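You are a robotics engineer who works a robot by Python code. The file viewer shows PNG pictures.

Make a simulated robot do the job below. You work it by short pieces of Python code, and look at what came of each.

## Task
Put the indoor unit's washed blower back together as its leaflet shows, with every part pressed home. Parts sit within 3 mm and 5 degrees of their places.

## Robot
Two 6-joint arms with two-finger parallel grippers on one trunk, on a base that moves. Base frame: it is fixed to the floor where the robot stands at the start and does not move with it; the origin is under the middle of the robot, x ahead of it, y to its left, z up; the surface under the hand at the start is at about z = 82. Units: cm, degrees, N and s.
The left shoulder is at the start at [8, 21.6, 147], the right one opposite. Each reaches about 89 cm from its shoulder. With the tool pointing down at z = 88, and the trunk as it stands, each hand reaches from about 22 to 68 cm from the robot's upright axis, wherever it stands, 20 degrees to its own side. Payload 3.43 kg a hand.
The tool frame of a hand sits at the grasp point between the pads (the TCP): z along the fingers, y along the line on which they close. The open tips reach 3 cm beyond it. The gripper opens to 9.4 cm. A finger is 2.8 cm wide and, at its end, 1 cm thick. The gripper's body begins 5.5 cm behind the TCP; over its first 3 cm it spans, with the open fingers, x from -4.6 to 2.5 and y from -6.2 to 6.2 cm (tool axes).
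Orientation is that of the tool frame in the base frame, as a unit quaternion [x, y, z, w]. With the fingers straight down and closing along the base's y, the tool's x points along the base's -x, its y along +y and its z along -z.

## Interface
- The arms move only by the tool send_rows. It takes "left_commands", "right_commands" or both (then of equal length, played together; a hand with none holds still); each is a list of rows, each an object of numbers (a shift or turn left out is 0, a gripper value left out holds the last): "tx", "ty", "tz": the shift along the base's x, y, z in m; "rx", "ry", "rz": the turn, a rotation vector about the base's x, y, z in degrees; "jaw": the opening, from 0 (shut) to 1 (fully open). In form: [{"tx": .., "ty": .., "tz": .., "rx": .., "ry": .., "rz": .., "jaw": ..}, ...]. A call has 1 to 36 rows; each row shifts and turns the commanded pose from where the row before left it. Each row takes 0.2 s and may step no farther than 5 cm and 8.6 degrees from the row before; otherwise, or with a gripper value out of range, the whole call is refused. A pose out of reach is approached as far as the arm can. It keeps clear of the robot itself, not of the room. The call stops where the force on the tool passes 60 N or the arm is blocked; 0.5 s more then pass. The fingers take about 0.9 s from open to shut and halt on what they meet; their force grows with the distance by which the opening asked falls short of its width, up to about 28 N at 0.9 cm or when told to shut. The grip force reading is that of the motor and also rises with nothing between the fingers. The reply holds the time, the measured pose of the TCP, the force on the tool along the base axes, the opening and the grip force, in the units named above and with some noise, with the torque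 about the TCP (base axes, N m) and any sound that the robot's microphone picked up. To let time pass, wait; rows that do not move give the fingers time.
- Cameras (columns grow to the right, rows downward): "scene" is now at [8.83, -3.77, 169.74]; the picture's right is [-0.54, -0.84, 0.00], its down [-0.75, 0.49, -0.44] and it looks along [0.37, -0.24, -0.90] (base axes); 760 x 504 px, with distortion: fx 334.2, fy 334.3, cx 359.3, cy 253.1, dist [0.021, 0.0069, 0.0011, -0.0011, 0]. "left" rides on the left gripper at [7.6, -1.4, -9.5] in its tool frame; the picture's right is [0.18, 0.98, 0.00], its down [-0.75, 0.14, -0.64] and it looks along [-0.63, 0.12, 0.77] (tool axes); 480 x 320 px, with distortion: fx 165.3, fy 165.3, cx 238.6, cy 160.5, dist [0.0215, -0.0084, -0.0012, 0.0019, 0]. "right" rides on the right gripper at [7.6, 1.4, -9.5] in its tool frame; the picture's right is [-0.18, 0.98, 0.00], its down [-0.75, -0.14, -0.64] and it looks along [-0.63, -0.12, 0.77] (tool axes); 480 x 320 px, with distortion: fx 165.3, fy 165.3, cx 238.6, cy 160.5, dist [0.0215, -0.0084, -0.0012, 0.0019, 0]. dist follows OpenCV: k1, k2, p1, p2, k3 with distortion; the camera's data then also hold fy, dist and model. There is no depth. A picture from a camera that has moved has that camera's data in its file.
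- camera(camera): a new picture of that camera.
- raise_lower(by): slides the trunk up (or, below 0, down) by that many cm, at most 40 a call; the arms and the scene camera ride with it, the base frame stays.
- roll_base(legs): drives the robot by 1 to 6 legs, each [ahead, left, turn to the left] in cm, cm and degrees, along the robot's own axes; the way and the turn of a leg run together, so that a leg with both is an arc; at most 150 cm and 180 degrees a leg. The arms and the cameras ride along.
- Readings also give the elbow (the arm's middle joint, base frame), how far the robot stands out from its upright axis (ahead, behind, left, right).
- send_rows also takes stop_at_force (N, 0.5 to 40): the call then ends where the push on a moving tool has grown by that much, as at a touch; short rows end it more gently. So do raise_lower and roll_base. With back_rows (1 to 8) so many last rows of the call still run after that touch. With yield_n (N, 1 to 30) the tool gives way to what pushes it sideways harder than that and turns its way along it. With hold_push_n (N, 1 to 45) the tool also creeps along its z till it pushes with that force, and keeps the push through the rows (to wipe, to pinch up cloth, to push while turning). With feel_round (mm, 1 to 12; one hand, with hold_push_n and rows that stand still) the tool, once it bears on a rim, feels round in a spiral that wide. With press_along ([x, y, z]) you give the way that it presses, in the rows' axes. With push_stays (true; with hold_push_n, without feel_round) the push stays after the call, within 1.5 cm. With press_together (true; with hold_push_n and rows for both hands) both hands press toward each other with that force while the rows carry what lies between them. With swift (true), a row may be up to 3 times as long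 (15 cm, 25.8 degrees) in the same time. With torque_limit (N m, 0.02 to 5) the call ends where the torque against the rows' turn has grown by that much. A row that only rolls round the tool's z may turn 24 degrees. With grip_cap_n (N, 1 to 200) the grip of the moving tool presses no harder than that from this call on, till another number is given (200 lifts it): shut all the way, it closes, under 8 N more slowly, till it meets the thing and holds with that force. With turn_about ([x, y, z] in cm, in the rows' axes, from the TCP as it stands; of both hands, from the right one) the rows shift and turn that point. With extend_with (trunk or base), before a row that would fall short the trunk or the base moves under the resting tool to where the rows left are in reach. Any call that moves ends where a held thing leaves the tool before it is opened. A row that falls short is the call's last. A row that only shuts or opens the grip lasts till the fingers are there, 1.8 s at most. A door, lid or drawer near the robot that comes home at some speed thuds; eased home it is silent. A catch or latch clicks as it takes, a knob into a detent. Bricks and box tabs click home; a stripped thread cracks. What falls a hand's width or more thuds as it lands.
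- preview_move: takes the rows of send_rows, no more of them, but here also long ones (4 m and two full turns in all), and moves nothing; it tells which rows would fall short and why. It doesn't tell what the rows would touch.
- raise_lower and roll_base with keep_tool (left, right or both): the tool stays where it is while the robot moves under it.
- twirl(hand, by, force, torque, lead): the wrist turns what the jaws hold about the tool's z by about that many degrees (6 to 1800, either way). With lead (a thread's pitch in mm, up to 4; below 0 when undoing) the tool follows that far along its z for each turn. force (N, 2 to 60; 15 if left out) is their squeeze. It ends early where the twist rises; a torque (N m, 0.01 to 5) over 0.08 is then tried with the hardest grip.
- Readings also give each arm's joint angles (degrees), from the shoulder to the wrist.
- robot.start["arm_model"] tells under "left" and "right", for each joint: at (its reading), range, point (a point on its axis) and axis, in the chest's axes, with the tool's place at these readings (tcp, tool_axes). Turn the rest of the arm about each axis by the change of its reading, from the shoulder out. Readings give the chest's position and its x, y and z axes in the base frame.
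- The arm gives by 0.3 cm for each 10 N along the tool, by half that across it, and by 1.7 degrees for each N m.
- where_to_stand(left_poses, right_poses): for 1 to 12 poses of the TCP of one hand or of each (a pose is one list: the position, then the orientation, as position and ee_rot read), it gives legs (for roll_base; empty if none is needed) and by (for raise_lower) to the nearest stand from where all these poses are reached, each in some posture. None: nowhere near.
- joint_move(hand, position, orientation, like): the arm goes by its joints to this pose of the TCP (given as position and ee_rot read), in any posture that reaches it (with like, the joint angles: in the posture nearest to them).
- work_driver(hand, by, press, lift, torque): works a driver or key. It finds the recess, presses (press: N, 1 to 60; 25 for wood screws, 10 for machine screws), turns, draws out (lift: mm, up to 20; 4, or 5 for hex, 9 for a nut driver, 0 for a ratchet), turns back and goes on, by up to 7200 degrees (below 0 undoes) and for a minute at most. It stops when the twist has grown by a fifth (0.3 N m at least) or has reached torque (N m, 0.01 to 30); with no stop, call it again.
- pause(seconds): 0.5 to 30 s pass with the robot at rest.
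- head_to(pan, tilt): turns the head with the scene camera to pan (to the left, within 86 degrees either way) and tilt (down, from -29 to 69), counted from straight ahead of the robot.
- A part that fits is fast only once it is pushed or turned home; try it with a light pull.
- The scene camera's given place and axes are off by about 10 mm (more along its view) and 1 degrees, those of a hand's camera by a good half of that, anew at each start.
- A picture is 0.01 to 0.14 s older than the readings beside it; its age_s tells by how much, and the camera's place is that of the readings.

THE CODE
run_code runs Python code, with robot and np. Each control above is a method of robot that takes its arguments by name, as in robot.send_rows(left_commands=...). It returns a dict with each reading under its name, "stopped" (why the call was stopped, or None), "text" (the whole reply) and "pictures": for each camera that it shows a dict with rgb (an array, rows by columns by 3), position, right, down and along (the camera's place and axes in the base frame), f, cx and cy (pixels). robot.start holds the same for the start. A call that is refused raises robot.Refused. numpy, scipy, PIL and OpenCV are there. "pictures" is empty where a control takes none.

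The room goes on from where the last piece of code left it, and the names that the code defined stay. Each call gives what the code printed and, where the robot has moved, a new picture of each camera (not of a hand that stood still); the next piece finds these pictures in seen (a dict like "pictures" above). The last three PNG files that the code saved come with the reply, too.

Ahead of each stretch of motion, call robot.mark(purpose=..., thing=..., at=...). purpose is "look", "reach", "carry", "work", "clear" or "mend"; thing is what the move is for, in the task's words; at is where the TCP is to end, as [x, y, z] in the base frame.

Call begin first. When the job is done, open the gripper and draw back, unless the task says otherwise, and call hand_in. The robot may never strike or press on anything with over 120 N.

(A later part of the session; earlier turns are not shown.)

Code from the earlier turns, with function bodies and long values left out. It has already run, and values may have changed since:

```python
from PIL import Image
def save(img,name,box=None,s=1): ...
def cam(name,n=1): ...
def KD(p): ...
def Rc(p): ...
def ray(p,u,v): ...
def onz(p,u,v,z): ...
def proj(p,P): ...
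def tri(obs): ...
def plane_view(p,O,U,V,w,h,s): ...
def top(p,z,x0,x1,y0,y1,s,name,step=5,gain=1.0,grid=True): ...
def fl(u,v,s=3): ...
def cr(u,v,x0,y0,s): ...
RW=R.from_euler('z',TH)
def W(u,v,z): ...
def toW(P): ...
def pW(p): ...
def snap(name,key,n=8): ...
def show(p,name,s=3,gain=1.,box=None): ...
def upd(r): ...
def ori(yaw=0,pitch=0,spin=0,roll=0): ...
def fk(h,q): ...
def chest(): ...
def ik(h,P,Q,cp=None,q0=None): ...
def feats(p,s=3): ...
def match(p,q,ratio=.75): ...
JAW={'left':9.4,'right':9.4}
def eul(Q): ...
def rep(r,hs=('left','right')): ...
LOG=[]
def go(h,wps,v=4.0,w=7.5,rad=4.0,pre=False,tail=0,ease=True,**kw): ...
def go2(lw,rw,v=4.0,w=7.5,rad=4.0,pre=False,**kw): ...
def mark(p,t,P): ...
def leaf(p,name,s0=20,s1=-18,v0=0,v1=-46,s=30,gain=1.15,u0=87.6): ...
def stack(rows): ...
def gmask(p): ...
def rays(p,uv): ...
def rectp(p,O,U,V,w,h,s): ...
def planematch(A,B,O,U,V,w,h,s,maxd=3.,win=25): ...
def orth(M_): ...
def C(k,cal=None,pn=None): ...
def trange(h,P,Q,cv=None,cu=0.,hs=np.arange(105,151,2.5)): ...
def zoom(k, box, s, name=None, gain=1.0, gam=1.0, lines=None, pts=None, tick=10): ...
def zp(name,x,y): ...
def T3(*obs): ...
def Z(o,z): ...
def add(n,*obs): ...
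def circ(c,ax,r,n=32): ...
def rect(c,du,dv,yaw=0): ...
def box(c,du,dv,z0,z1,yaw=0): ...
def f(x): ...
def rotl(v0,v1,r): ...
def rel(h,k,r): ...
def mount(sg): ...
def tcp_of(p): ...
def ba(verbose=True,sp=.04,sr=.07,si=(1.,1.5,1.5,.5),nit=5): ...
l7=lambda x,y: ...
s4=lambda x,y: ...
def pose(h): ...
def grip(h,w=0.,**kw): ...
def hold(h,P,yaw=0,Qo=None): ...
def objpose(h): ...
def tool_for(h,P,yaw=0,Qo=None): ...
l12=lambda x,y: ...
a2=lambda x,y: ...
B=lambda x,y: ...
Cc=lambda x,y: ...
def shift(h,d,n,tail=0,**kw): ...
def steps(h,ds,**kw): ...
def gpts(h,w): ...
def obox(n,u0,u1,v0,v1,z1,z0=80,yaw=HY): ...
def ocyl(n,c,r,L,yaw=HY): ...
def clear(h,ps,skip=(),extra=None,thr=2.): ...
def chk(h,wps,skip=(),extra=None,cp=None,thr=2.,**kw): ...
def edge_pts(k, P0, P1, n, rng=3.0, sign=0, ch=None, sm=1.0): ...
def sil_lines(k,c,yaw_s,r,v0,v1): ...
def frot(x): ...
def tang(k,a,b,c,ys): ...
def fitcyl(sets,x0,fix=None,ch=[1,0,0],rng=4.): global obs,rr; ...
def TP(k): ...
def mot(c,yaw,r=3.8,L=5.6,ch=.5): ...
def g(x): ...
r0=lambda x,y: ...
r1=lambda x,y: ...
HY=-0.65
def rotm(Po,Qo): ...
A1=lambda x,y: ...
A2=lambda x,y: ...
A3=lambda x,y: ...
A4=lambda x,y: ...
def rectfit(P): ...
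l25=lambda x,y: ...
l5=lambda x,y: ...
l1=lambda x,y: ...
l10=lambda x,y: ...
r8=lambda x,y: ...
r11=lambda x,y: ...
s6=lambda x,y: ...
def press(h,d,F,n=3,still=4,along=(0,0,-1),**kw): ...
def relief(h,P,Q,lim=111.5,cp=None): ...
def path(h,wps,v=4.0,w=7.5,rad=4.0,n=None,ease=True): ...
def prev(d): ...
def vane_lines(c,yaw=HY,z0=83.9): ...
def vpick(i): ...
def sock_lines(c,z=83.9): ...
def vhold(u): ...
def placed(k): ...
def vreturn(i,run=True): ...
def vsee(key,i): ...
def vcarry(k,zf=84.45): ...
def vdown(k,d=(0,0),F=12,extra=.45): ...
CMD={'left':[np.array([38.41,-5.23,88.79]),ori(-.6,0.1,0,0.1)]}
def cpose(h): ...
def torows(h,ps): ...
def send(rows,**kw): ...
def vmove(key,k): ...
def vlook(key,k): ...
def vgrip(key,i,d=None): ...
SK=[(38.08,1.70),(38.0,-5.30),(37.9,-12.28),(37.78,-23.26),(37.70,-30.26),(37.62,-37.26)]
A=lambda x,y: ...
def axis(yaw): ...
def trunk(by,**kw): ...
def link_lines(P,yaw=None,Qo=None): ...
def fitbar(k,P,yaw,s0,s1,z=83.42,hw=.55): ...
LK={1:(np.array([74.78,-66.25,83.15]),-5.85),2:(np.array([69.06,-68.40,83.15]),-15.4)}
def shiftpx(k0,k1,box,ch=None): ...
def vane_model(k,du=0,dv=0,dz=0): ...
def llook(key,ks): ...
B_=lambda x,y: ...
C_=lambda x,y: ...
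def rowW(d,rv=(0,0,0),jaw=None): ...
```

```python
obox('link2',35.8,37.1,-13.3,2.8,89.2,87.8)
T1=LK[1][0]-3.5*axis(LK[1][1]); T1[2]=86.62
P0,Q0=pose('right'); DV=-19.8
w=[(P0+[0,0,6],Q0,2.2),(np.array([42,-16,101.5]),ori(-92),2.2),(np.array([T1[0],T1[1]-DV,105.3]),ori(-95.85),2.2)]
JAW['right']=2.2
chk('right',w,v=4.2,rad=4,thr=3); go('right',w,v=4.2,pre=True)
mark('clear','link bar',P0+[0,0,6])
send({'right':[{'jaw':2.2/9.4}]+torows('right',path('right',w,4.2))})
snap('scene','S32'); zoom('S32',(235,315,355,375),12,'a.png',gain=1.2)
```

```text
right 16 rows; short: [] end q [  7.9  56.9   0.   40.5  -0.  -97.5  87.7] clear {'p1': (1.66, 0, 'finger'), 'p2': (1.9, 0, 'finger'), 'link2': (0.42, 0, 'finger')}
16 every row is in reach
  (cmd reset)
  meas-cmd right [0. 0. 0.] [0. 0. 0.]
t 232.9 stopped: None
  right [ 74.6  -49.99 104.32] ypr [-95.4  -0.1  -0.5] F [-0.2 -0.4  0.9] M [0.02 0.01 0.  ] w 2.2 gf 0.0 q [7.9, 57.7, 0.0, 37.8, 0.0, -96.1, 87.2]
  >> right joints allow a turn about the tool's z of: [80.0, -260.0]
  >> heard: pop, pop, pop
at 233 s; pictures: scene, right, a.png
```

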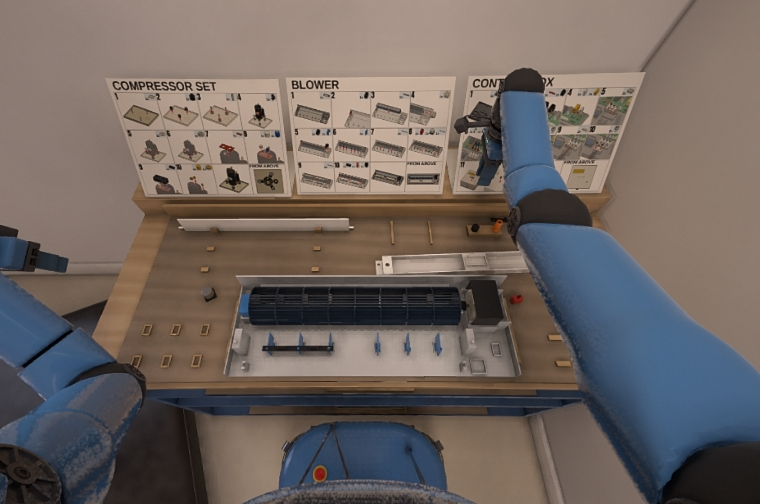

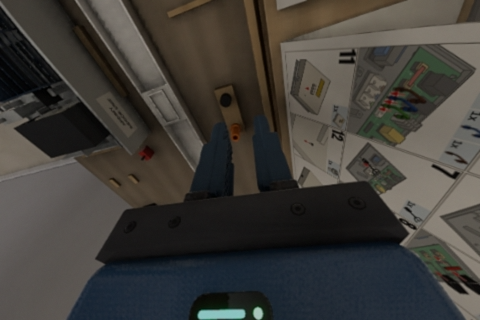

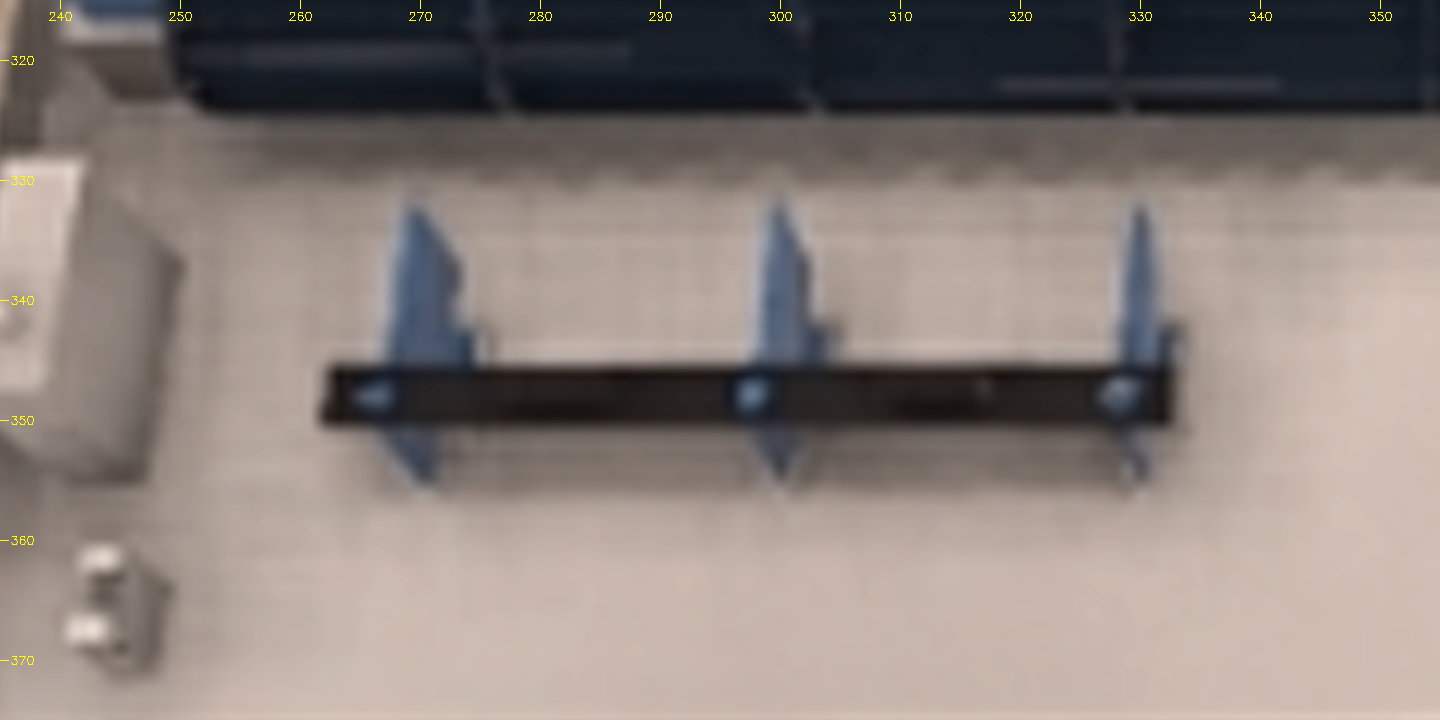

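```python
zoom('S32',(360,315,460,375),12,'a.png',gain=1.2)
PV=[np.array([SK[k][0]+.45,SK[k][1]+.03,91.7]) for k in range(3)]
Ql=ori(-90.65)
w=[(np.array([41,14,100.]),ori(-70),0.),(PV[0]+[0,0,3.5],Ql,0.),(PV[0],Ql,0.)]
chk('left',w,v=[4,3,1.6],rad=3,thr=3); go('left',w,v=[4,3,1.6],rad=3,pre=True)
print([eul(p[1]).tolist() for p in path('left',w,[4,3,1.6],rad=3)])
```

```text
left 17 rows; short: [] end q [  -0.6  -11.8    0.   120.2   -0.  -108.4  -89.8] clear {'pegL': (2.48, 13, 'finger'), 'rotor': (1.98, 16, 'finger'), 'link2': (0.36, 16, 'finger'), 'p0': (-0.05, 16, 'finger')}
17 every row is in reach
[[-6.3, 19.3, 7.9], [-14.2, 18.1, 10.7], [-21.8, 16.4, 13.0], [-29.0, 14.1, 14.4], [-36.0, 11.6, 15.2], [-42.8, 9.0, 15.5], [-49.4, 6.4, 15.0], [-56.1, 4.0, 14.3], [-62.8, 1.8, 12.8], [-69.6, -0.2, 11.1], [-74.3, -0.3, 9.2], [-78.9, -0.2, 7.2], [-83.6, -0.1, 5.0], [-88.2, -0.0, 3.0], [-90.7, 0.0, 0.2], [-90.6, -0.0, 0.0], [-90.6, -0.0, 0.0]]
at 233 s; pictures: scene, a.png
```

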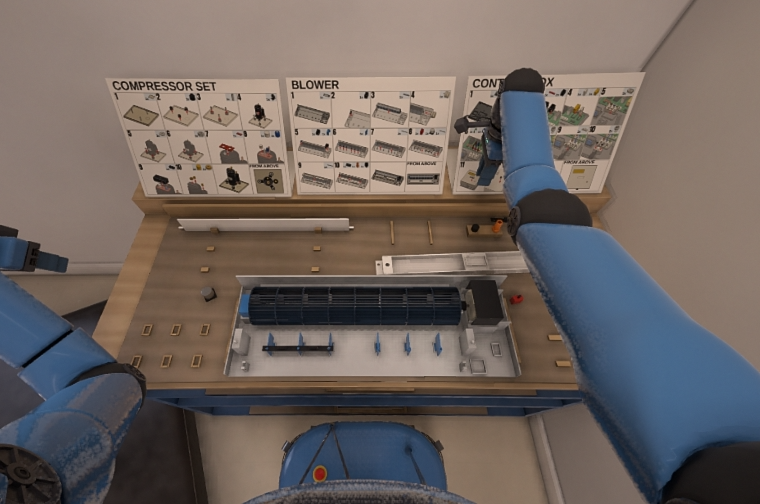

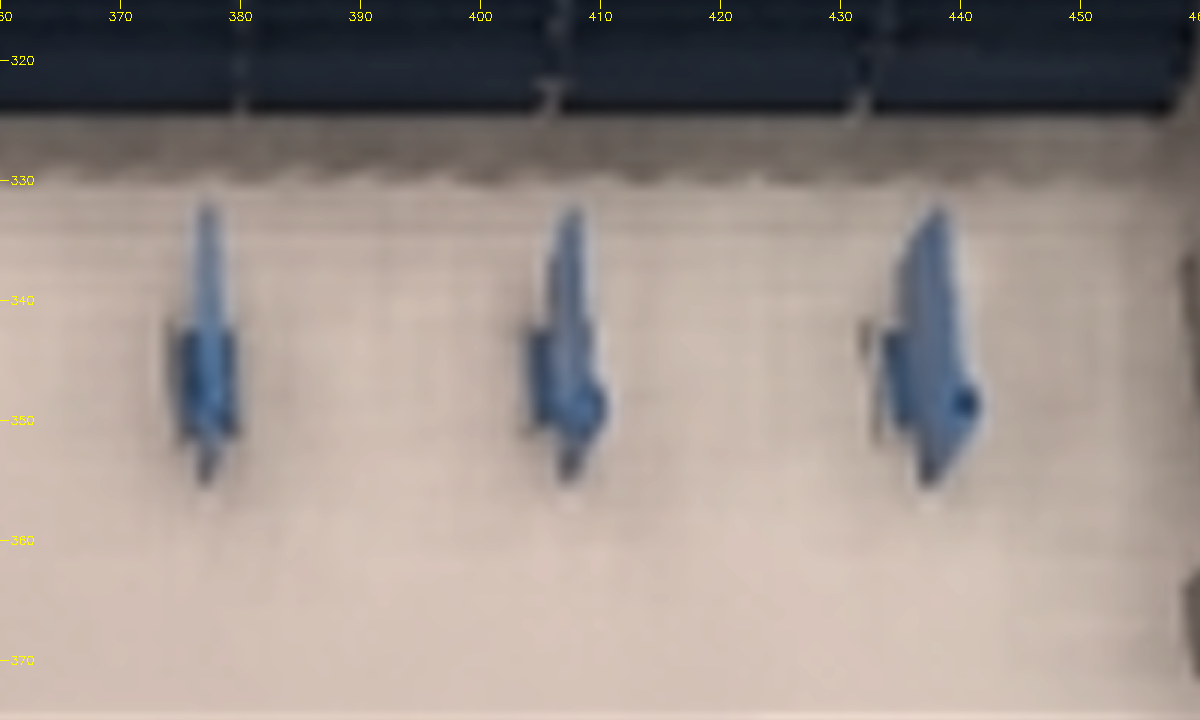

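```python
mark('mend','vane',PV[0]-[0,0,.9])
go('left',w,v=[4,3,1.6],rad=3)
def mlook(key):
    snap('left',key); L=sum([vane_model(k) for k in range(3)],[])+link_lines((36.45,-5.22,87.85),HY)[:4]
    zoom(key,(170,0,350,190),6,'a.png',gain=1.1,lines=L)
mlook('L59')
```

```text
meas-cmd left [ 0.04  0.18 -0.1 ] [0.1 0.  0. ]
t 236.8 stopped: None
  left [38.57  1.91 91.6 ] ypr [-90.6  -0.1  -0. ] F [-0.1  0.4 -0.2] M [0.01 0.01 0.  ] w 0.03 gf 21.7 q [-0.7, -11.5, 0.0, 120.0, -0.1, -108.5, -89.6]
  >> left joints allow a turn about the tool's z of: [80.0, -260.0]
at 237 s; pictures: scene, left, a.png
```

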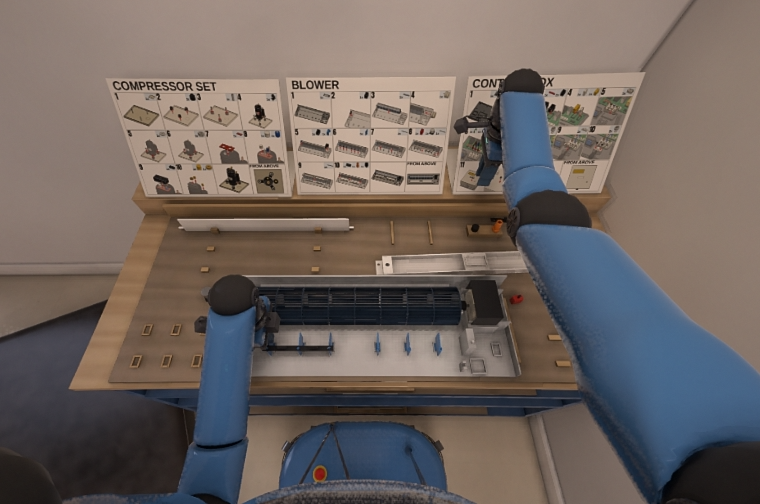

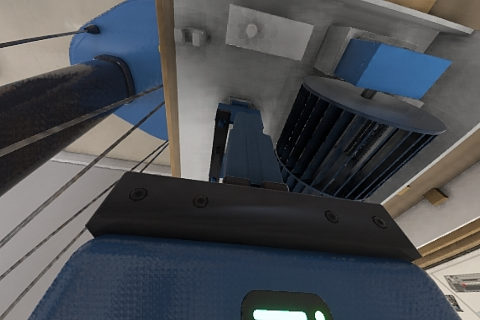

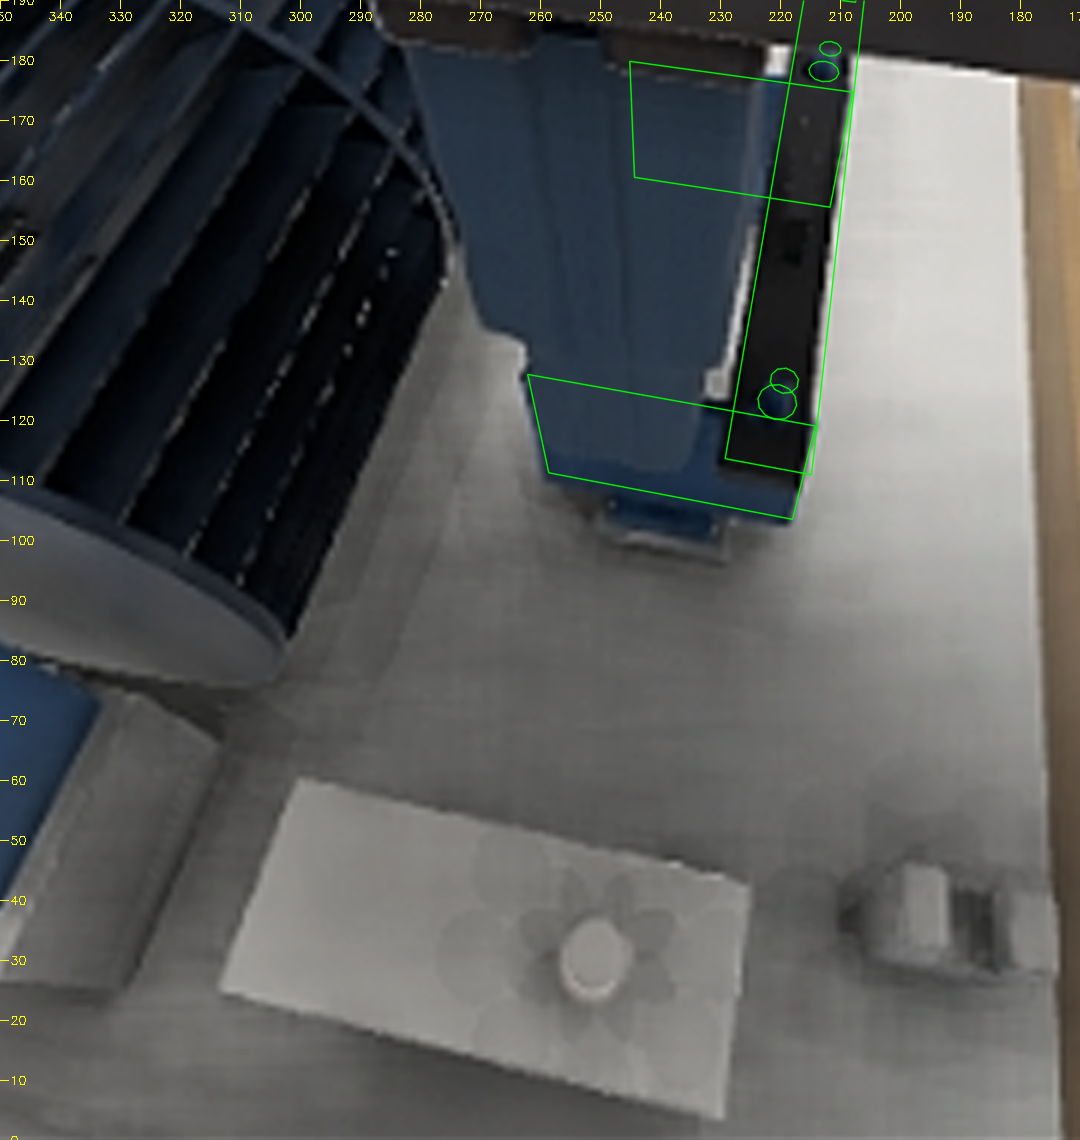

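```python
r=send({'left':[rowW((-.05,-.1,-.4))]+[rowW((0,0,-.25))]*5},stop_at_force=11)
```

```text
meas-cmd left [0.15 0.1  0.  ] [ 0.2 -0.   0. ]
t 238.4 stopped: stopped in row 6 (left hand): the force on the tool changed by as much as was asked; the commanded pose now lies on the row's line, as far along as the tool got
  left [38.63  1.73 90.93] ypr [-90.6  -0.2   0. ] F [0.5 0.6 1.8] M [ 0.   -0.01 -0.03] w 0.03 gf 22.1 q [-1.0, -11.7, 0.0, 118.9, -0.1, -107.2, -89.3]
  >> left joints allow a turn about the tool's z of: [80.0, -260.0]
  >> heard: snap
  >> stopped in row 6 (left hand): the force on the tool changed by as much as was asked; the commanded pose now lies on the row's line, as far along as the tool got
at 238 s; pictures: scene, left
```

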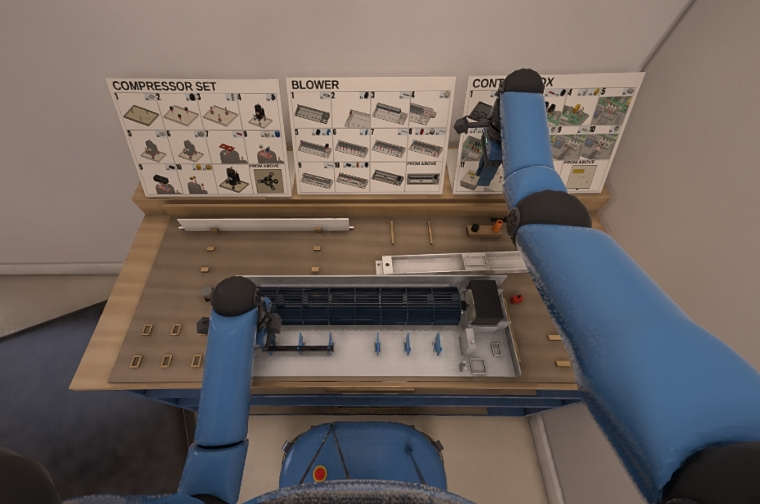

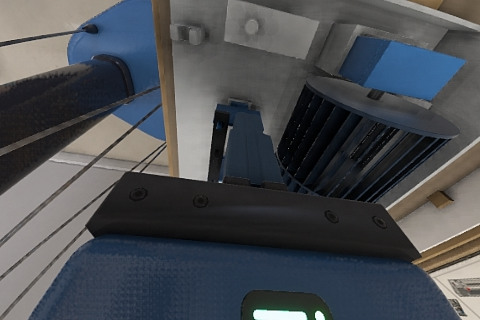

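```python
for k in(1,2):
    P0,_=cpose('left'); T=np.array([SK[k][0]+.42,SK[k][1]+.03,91.5])
    mark('mend','vane',T-[0,0,.6])
    go('left',[(P0+[0,-.3,1.8],Ql,None),(T+[0,.3,1.3],Ql,None),(T,Ql,None)],v=2.2,rad=1.5)
    assert abs(pose('left')[0][0]-T[0])<.35
    r=send({'left':[rowW((0,0,-.25))]*6},stop_at_force=11)
    if 'snap' not in r['text'] or 'pop' in r['text']: break
mlook('L60')
```

```text
meas-cmd left [-0.02 -0.   -0.14] [0.3 0.1 0.1]
t 240.0 stopped: None
  left [38.4  -5.27 91.36] ypr [-90.5  -0.3  -0.1] F [-0.5 -0.4  0.4] M [-0.02  0.02  0.03] w 0.03 gf 22.0 q [-15.1, -10.2, 0.0, 118.4, -0.2, -108.2, -75.1]
  >> left joints allow a turn about the tool's z of: [90.0, -240.0]
  meas-cmd left [0.16 0.08 0.  ] [0.2 0.  0.1]
t 241.6 stopped: stopped in row 6 (left hand): the force on the tool changed by as much as was asked; the commanded pose now lies on the row's line, as far along as the tool got
  left [38.58 -5.19 90.95] ypr [-90.5  -0.2  -0. ] F [0.9 0.4 2.1] M [ 0.   -0.02  0.  ] w 0.03 gf 22.6 q [-15.1, -10.3, 0.0, 117.7, -0.2, -107.4, -75.2]
  >> left joints allow a turn about the tool's z of: [90.0, -240.0]
  >> heard: snap
  >> stopped in row 6 (left hand): the force on the tool changed by as much as was asked; the commanded pose now lies on the row's line, as far along as the tool got
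  meas-cmd left [ 0.05  0.   -0.34] [0.3 0.  0. ]
t 243.2 stopped: None
  left [ 38.37 -12.25  91.16] ypr [-90.6  -0.3  -0. ] F [ 0.3  0.2 -0.2] M [-0.    0.02  0.02] w 0.03 gf 22.1 q [-27.8, -6.2, 0.0, 114.5, -0.2, -108.4, -62.5]
  >> left joints allow a turn about the tool's z of: [110.0, -230.0]
  meas-cmd left [ 0.02 -0.01  0.  ] [0.2 0.  0. ]
t 244.8 stopped: stopped in row 6 (left hand): the force on the tool changed by as much as was asked; the commanded pose now lies on the row's line, as far along as the tool got
  left [ 38.34 -12.26  90.83] ypr [-90.6  -0.2  -0. ] F [0.5 0.3 0.5] M [ 0.01 -0.01 -0.01] w 0.03 gf 21.5 q [-27.8, -6.4, 0.0, 113.9, -0.1, -107.6, -62.5]
  >> left joints allow a turn about the tool's z of: [110.0, -230.0]
  >> stopped in row 6 (left hand): the force on the tool changed by as much as was asked; the commanded pose now lies on the row's line, as far along as the tool got
at 245 s; pictures: scene, left, a.png
```

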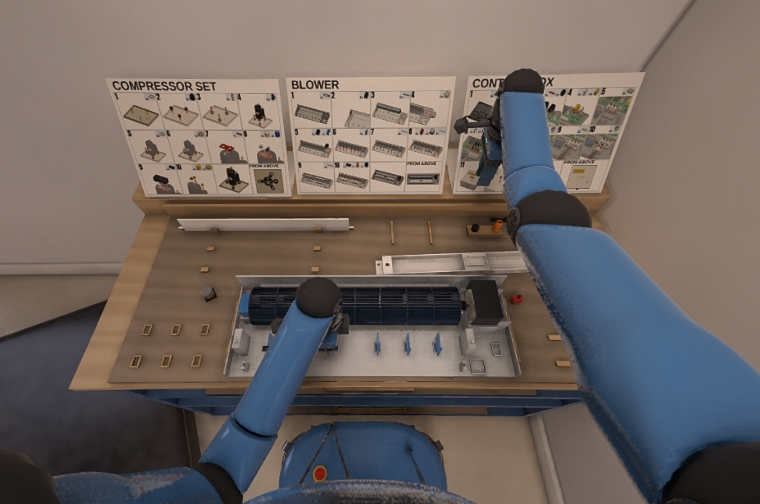

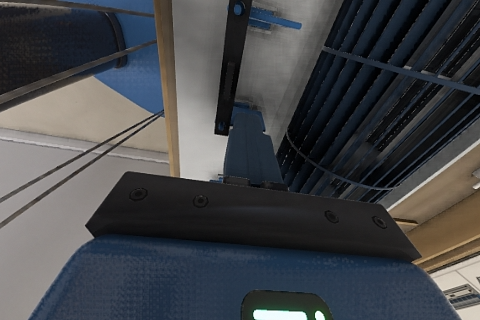

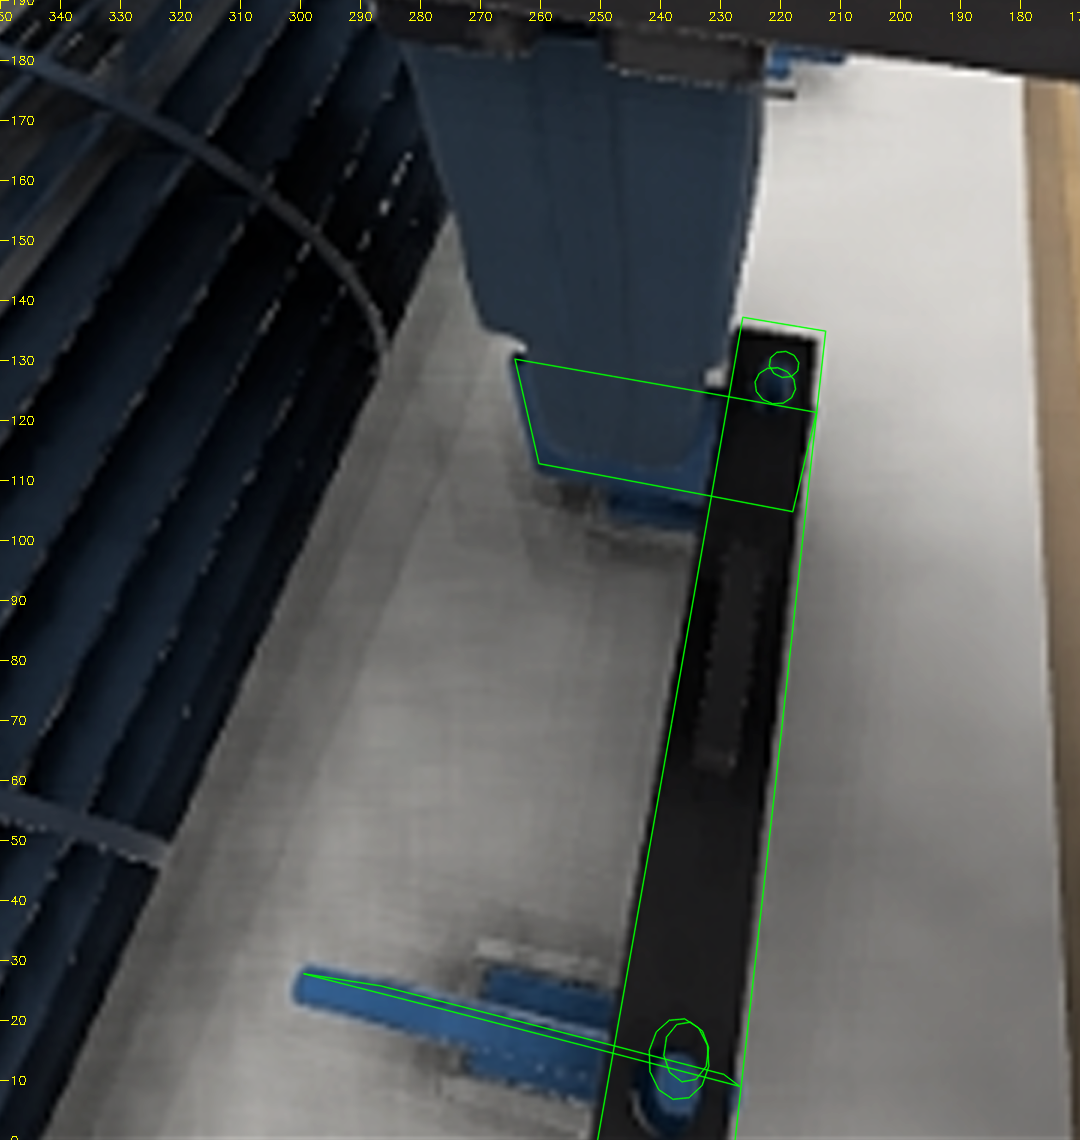

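```python
mark('mend','vane',(38.25,-12.26,90.8))
r=send({'left':[rowW((-.08,0,.05))]+[rowW((0,0,-.2))]*7},stop_at_force=19)
```

```text
meas-cmd left [ 0.18 -0.04  0.  ] [0.2 0.1 0. ]
t 246.9 stopped: stopped in row 8 (left hand): the force on the tool changed by as much as was asked; the commanded pose now lies on the row's line, as far along as the tool got
  left [ 38.41 -12.29  91.01] ypr [-90.6  -0.2  -0.1] F [-0.2 -0.5  3.4] M [-0.03  0.04  0.  ] w 0.03 gf 21.7 q [-27.8, -6.3, 0.0, 113.8, -0.1, -107.6, -62.5]
  >> left joints allow a turn about the tool's z of: [110.0, -230.0]
  >> heard: pop
  >> stopped in row 8 (left hand): the force on the tool changed by as much as was asked; the commanded pose now lies on the row's line, as far along as the tool got
at 247 s; pictures: scene
```

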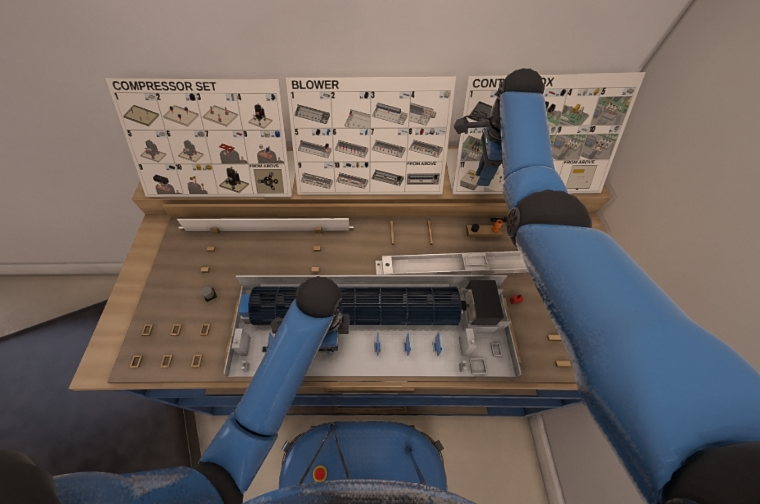

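```python
for x in LOG:
    if 'heard' in x['text']: print(x['time'],[l for l in x['text'].split('\n') if 'heard' in l],{k:v for k,v in x.items() if 'heard' in k or 'sound' in k})
print(LOG[-1].keys())
snap('left','L61')
a=zoom('L60',(205,90,275,145),10,None,gain=1.8,gam=.8);b=zoom('L61',(205,90,275,145),10,None,gain=1.8,gam=.8)
c_=zoom('L60',(220,0,310,45),7.8,None,gain=1.2);d=zoom('L61',(220,0,310,45),7.8,None,gain=1.2)
Image.fromarray(stack([[a,b],[c_,d]])).save('a.png')
```

```text
113.4 ['heard: snap'] {'heard': 'snap'}
128.0 ['heard: snap'] {'heard': 'snap'}
141.9 ['heard: snap'] {'heard': 'snap'}
152.6 ['heard: snap'] {'heard': 'snap'}
163.3 ['heard: snap'] {'heard': 'snap'}
174.7 ['heard: snap'] {'heard': 'snap'}
187.8 ['heard: snap'] {'heard': 'snap'}
203.1 ['heard: snap'] {'heard': 'snap'}
232.9 ['heard: pop, pop, pop'] {'heard': 'pop, pop, pop'}
238.4 ['heard: snap'] {'heard': 'snap'}
241.6 ['heard: snap'] {'heard': 'snap'}
246.9 ['heard: pop'] {'heard': 'pop'}
dict_keys(['stopped', 'text', 'time', 'left_position', 'left_ee_rot', 'left_force', 'left_moment', 'left_width', 'left_gripper_force', 'left_joint angles', 'left_elbow', 'right_position', 'right_ee_rot', 'right_force', 'right_moment', 'right_width', 'right_gripper_force', 'right_joint angles', 'right_elbow', "left joints allow a turn about the tool's z of", 'trunk travel left (down, up)', 'robot x, y, heading', 'stands out', 'chest position', 'chest axes', 'head pan, tilt', 'heard', 'stopped in row 8 (left hand)'])
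at 247 s; pictures: a.png
```

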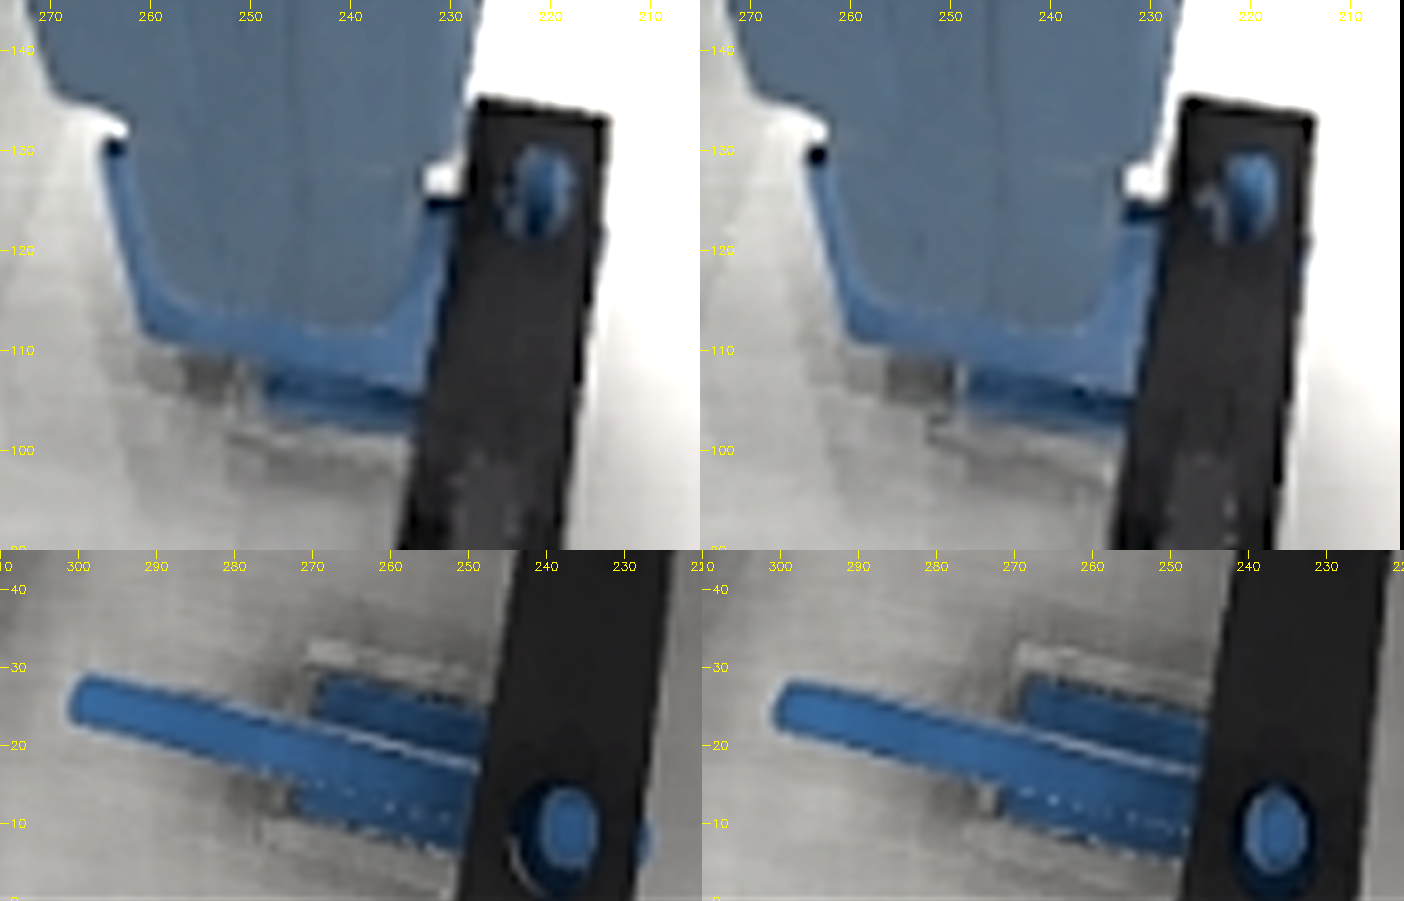

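```python
r=send({'left':[rowW((0,0,.45)),rowW((0,0,0))]+[rowW((0,0,-.18))]*8},stop_at_force=10)
snap('left','L62')
a=zoom('L62',(205,90,275,145),10,None,gain=1.8,gam=.8); c_=zoom('L62',(220,0,310,45),7.8,None,gain=1.2)
Image.fromarray(stack([[a],[c_]])).save('a.png')
```

```text
meas-cmd left [0.18 0.09 0.  ] [ 0.2 -0.   0.1]
t 249.1 stopped: stopped in row 8 (left hand): the force on the tool changed by as much as was asked; the commanded pose now lies on the row's line, as far along as the tool got
  left [ 38.42 -12.16  90.95] ypr [-90.5  -0.2   0. ] F [1.6 0.7 1.5] M [-0.01 -0.01 -0.02] w 0.03 gf 21.9 q [-27.7, -6.4, 0.0, 113.9, -0.2, -107.6, -62.6]
  >> left joints allow a turn about the tool's z of: [110.0, -230.0]
  >> stopped in row 8 (left hand): the force on the tool changed by as much as was asked; the commanded pose now lies on the row's line, as far along as the tool got
at 249 s; pictures: scene, a.png
```

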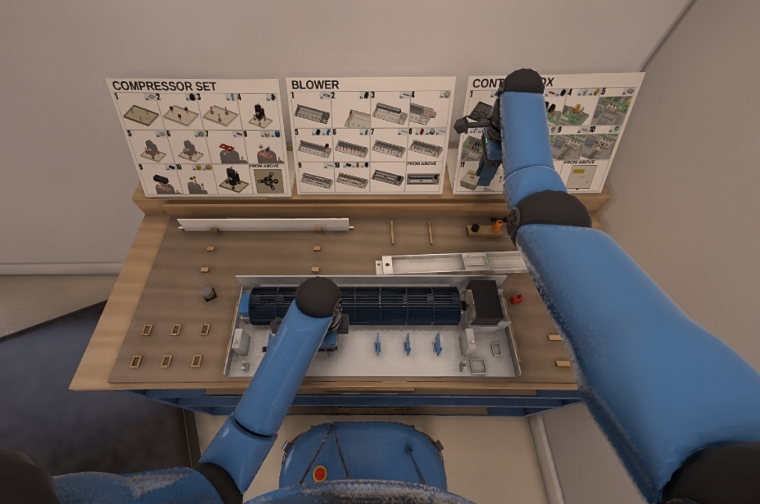

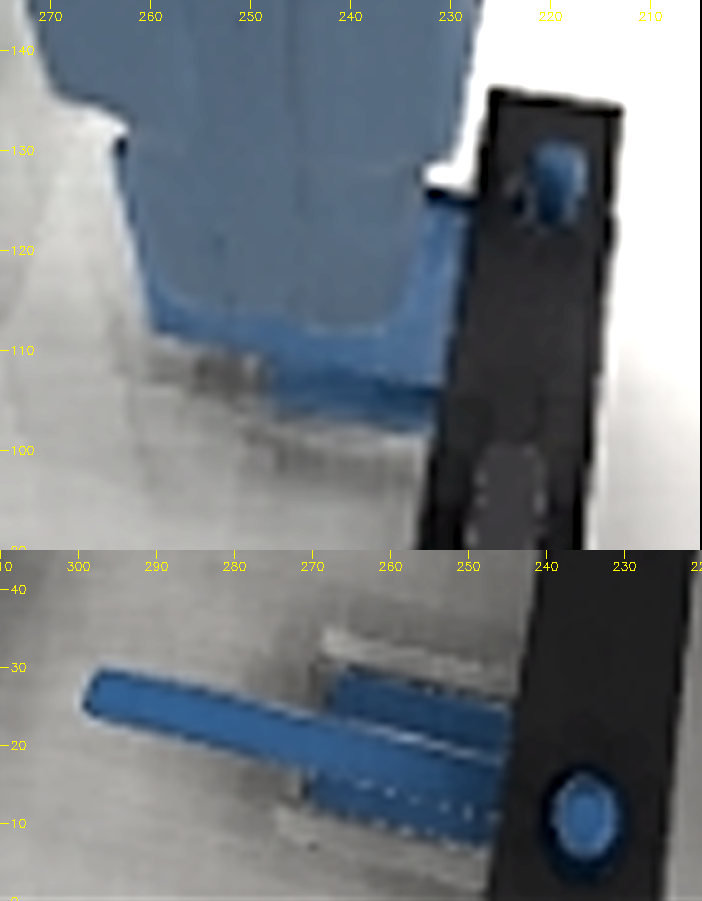

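```python
CMD['left'][0]+=[.1,.03,0]
P0,_=cpose('left'); T=np.array([SK[2][0]+.9,SK[2][1]+.03,89.2])
w=[(P0+[.1,0,2.3],ori(-85),.5),(T+[0,0,4.2],ori(-8),2.4),(T+[0,0,2.6],ori(HY),2.4),(T,ori(HY),2.4)]
chk('left',w,v=1.5,w=8.3,rad=1,thr=2); mark('mend','vane',T)
go('left',w,v=1.5,w=8.3,rad=1)
snap('left','L63')
zoom('L63',(200,60,380,170),8,'a.png',gain=1.2,lines=sum([vane_model(k) for k in (1,2)],[]))
```

```text
left 15 rows; short: [] end q [ -27.1   -6.4    0.   110.6   -0.  -104.2   26.7] clear {'rotor': (1.08, 7, 'finger'), 'p2': (-0.06, 0, 'finger'), 'link2': (0.2, 0, 'finger')}
  meas-cmd left [-0.08 -0.05 -0.05] [-0.1 -0.1  0. ]
t 252.6 stopped: None
  left [ 38.72 -12.3   89.15] ypr [-0.6  0.1 -0.1] F [-0.4  0.   0.1] M [ 0.04 -0.    0.01] w 2.4 gf 0.0 q [-27.3, -6.5, 0.0, 110.9, 0.1, -104.2, 27.0]
  >> left joints allow a turn about the tool's z of: [200.0, -140.0]
at 253 s; pictures: scene, left, a.png
```

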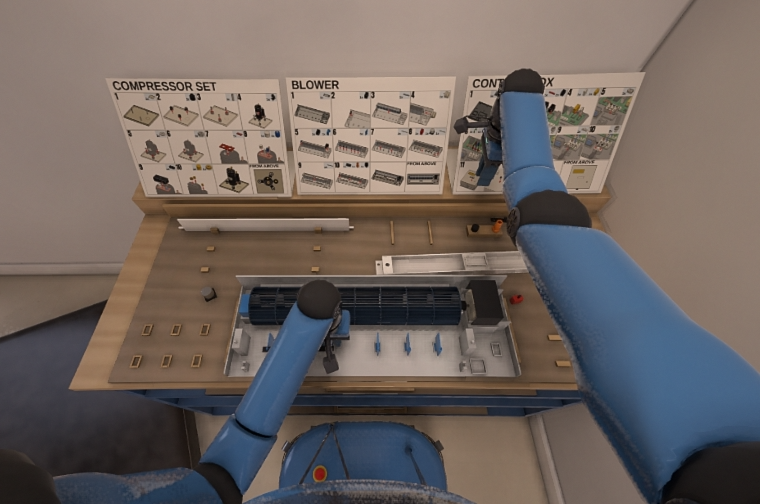

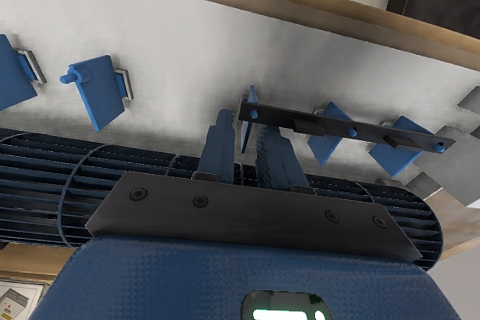

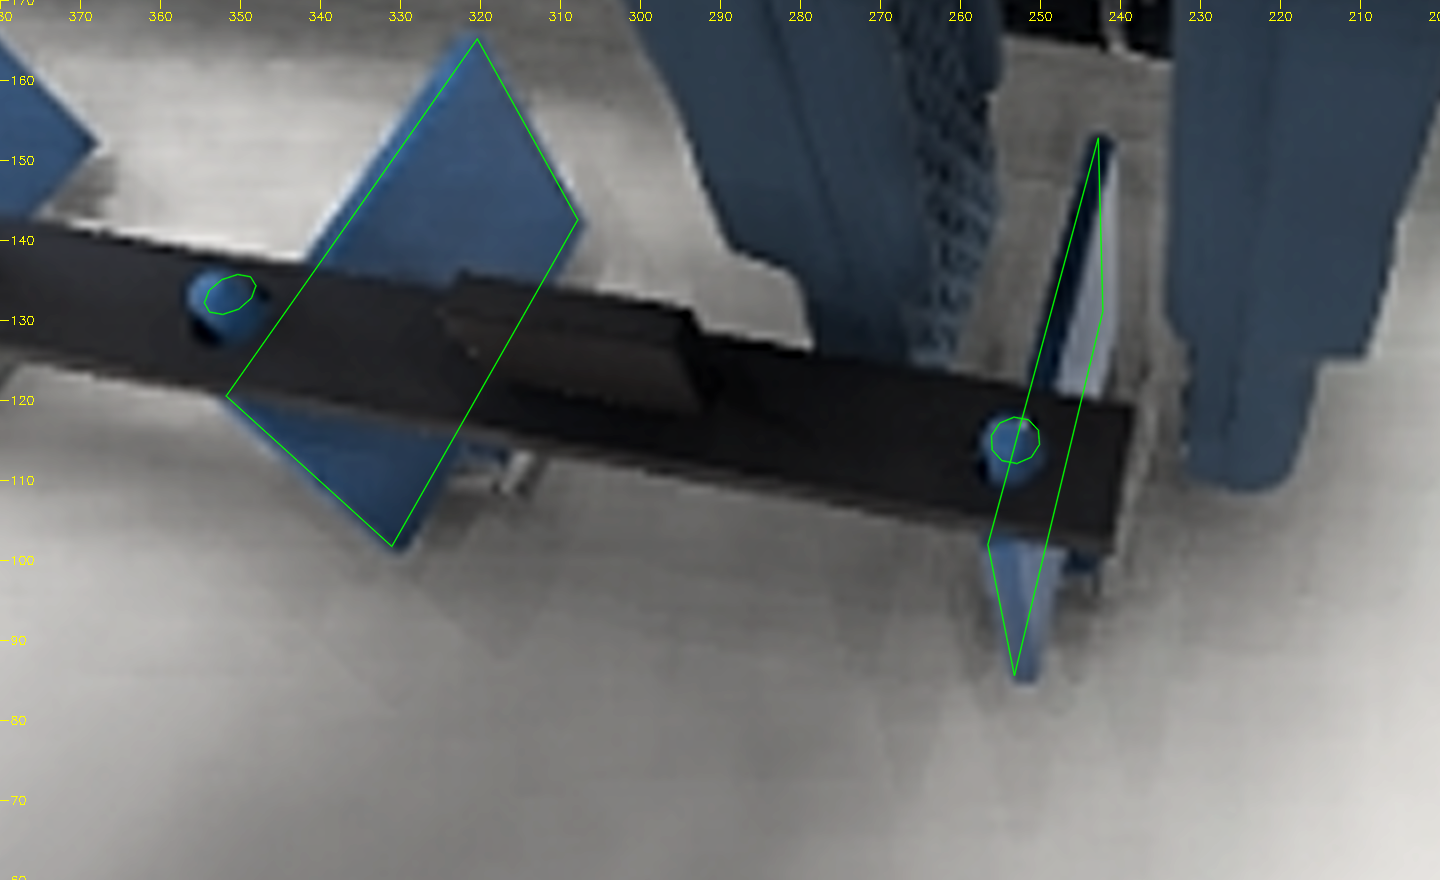

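```python
grip('left',0); snap('left','L64')
r=send({'left':[rowW((0,0,.07))]*5+[rowW((0,0,0))]*2},stop_at_force=2.5)
print([l for l in r['text'].split('\n') if 'left_mean' in l])
snap('left','L65')
a=zoom('L64',(225,75,345,140),10,None,gain=1.3,gam=.8); b=zoom('L65',(225,75,345,140),10,None,gain=1.3,gam=.8)
Image.fromarray(stack([[a],[b]])).save('a.png')
```

```text
meas-cmd left [-0.07  0.01 -0.04] [-0.1  0.   0.1]
t 253.4 stopped: None
  left [ 38.73 -12.24  89.16] ypr [-0.6 -0.  -0.1] F [ 0.9  0.8 -1.4] M [ 0.02 -0.01  0.  ] w 0.19 gf 28.1 q [-27.3, -6.5, 0.0, 111.0, 0.1, -104.3, 27.0]
  >> left joints allow a turn about the tool's z of: [200.0, -140.0]
  >> heard: snap
  meas-cmd left [-0.12 -0.02 -0.05] [-0.2 -0.1 -0. ]
t 255.0 stopped: None
  left [ 38.68 -12.27  89.5 ] ypr [-0.7  0.1 -0.2] F [-1.  -0.7  0. ] M [-0.03  0.01 -0.01] w 0.17 gf 28.4 q [-27.2, -6.5, 0.0, 111.5, 0.1, -104.8, 26.9]
  >> left joints allow a turn about the tool's z of: [200.0, -140.0]
  >> heard: pop
['left_mean force: [0.0, 0.32, -0.21]']
at 255 s; pictures: scene, left, a.png
```

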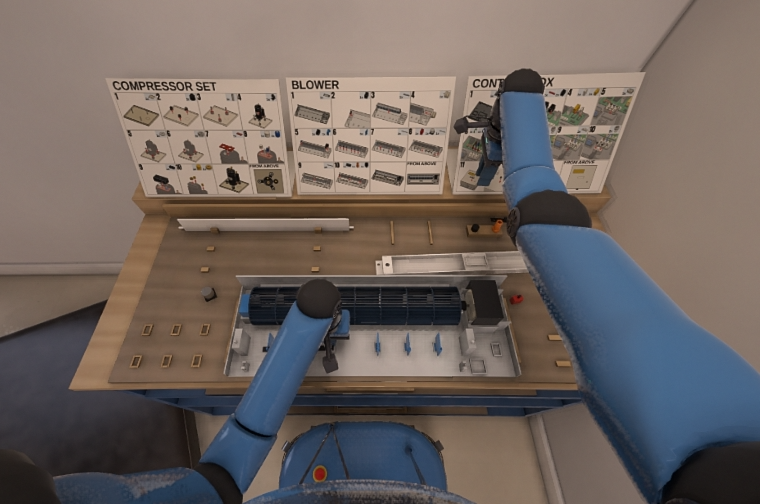

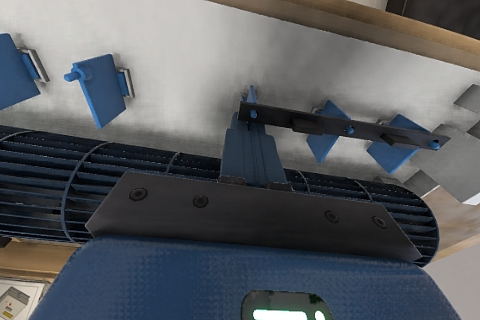

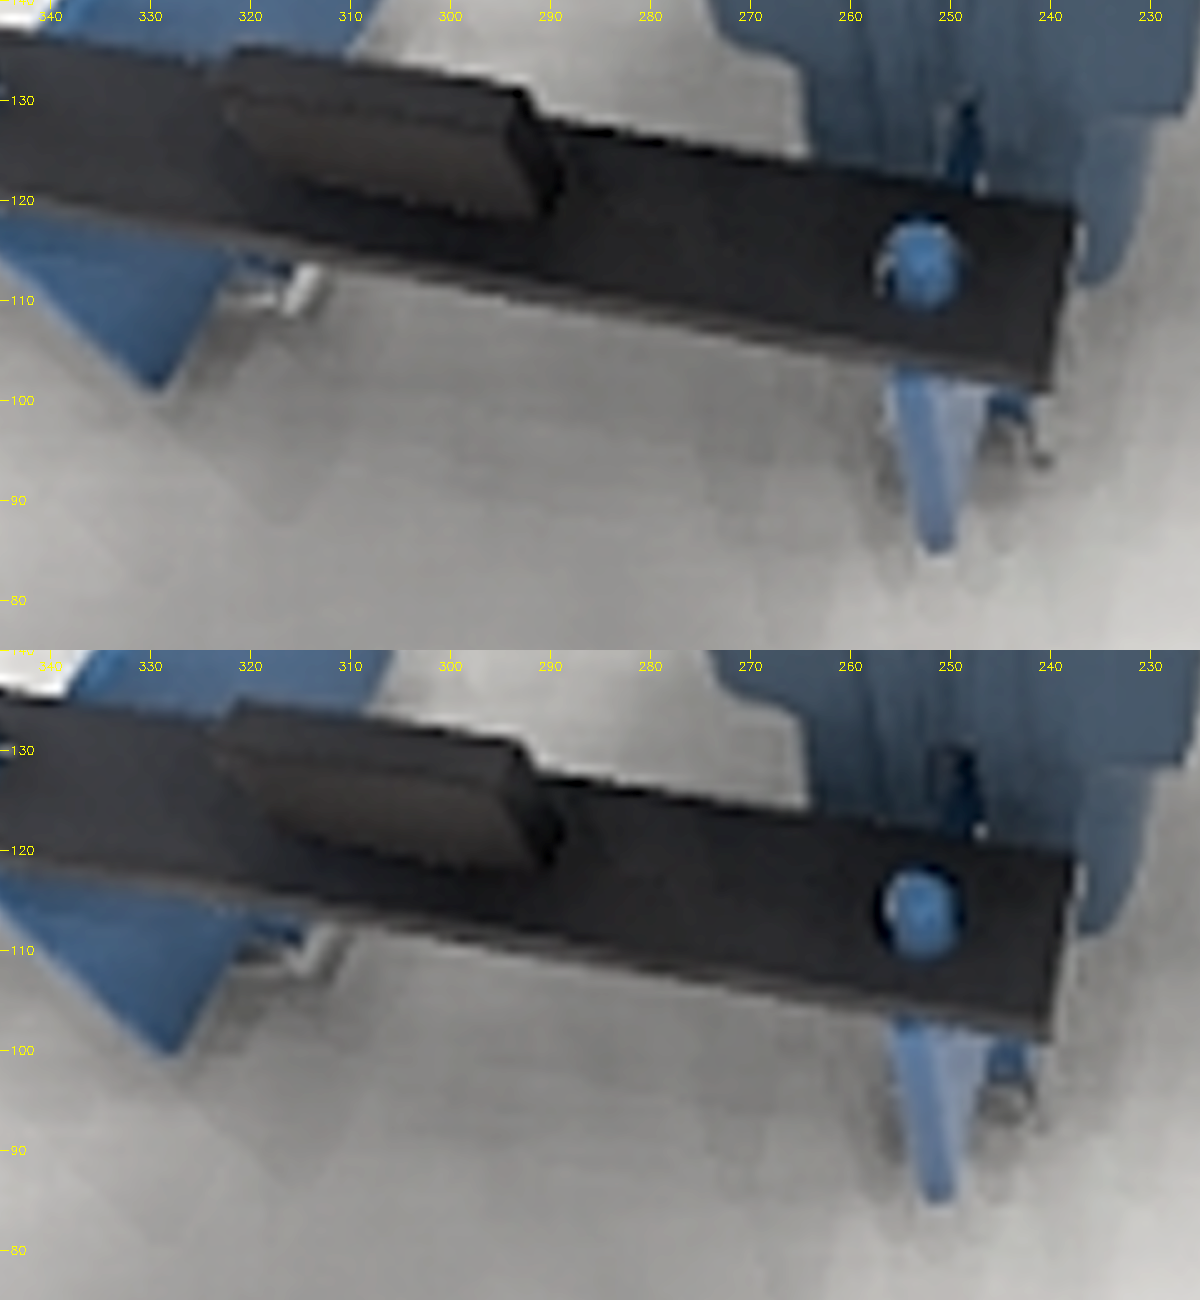

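```python
r=send({'left':[rowW((0,0,-.13))]*6},stop_at_force=6)
```

```text
meas-cmd left [-0.17 -0.06  0.  ] [-0.2 -0.1 -0.1]
t 256.5 stopped: stopped in row 5 (left hand): the force on the tool changed by as much as was asked; the commanded pose now lies on the row's line, as far along as the tool got
  left [ 38.63 -12.31  89.14] ypr [-0.7  0.1 -0.2] F [-0.7  0.6  1.8] M [0.04 0.08 0.01] w 0.17 gf 27.9 q [-27.2, -6.4, 0.0, 110.8, 0.1, -104.2, 26.9]
  >> left joints allow a turn about the tool's z of: [200.0, -140.0]
  >> stopped in row 5 (left hand): the force on the tool changed by as much as was asked; the commanded pose now lies on the row's line, as far along as the tool got
at 256 s; pictures: scene, left
```

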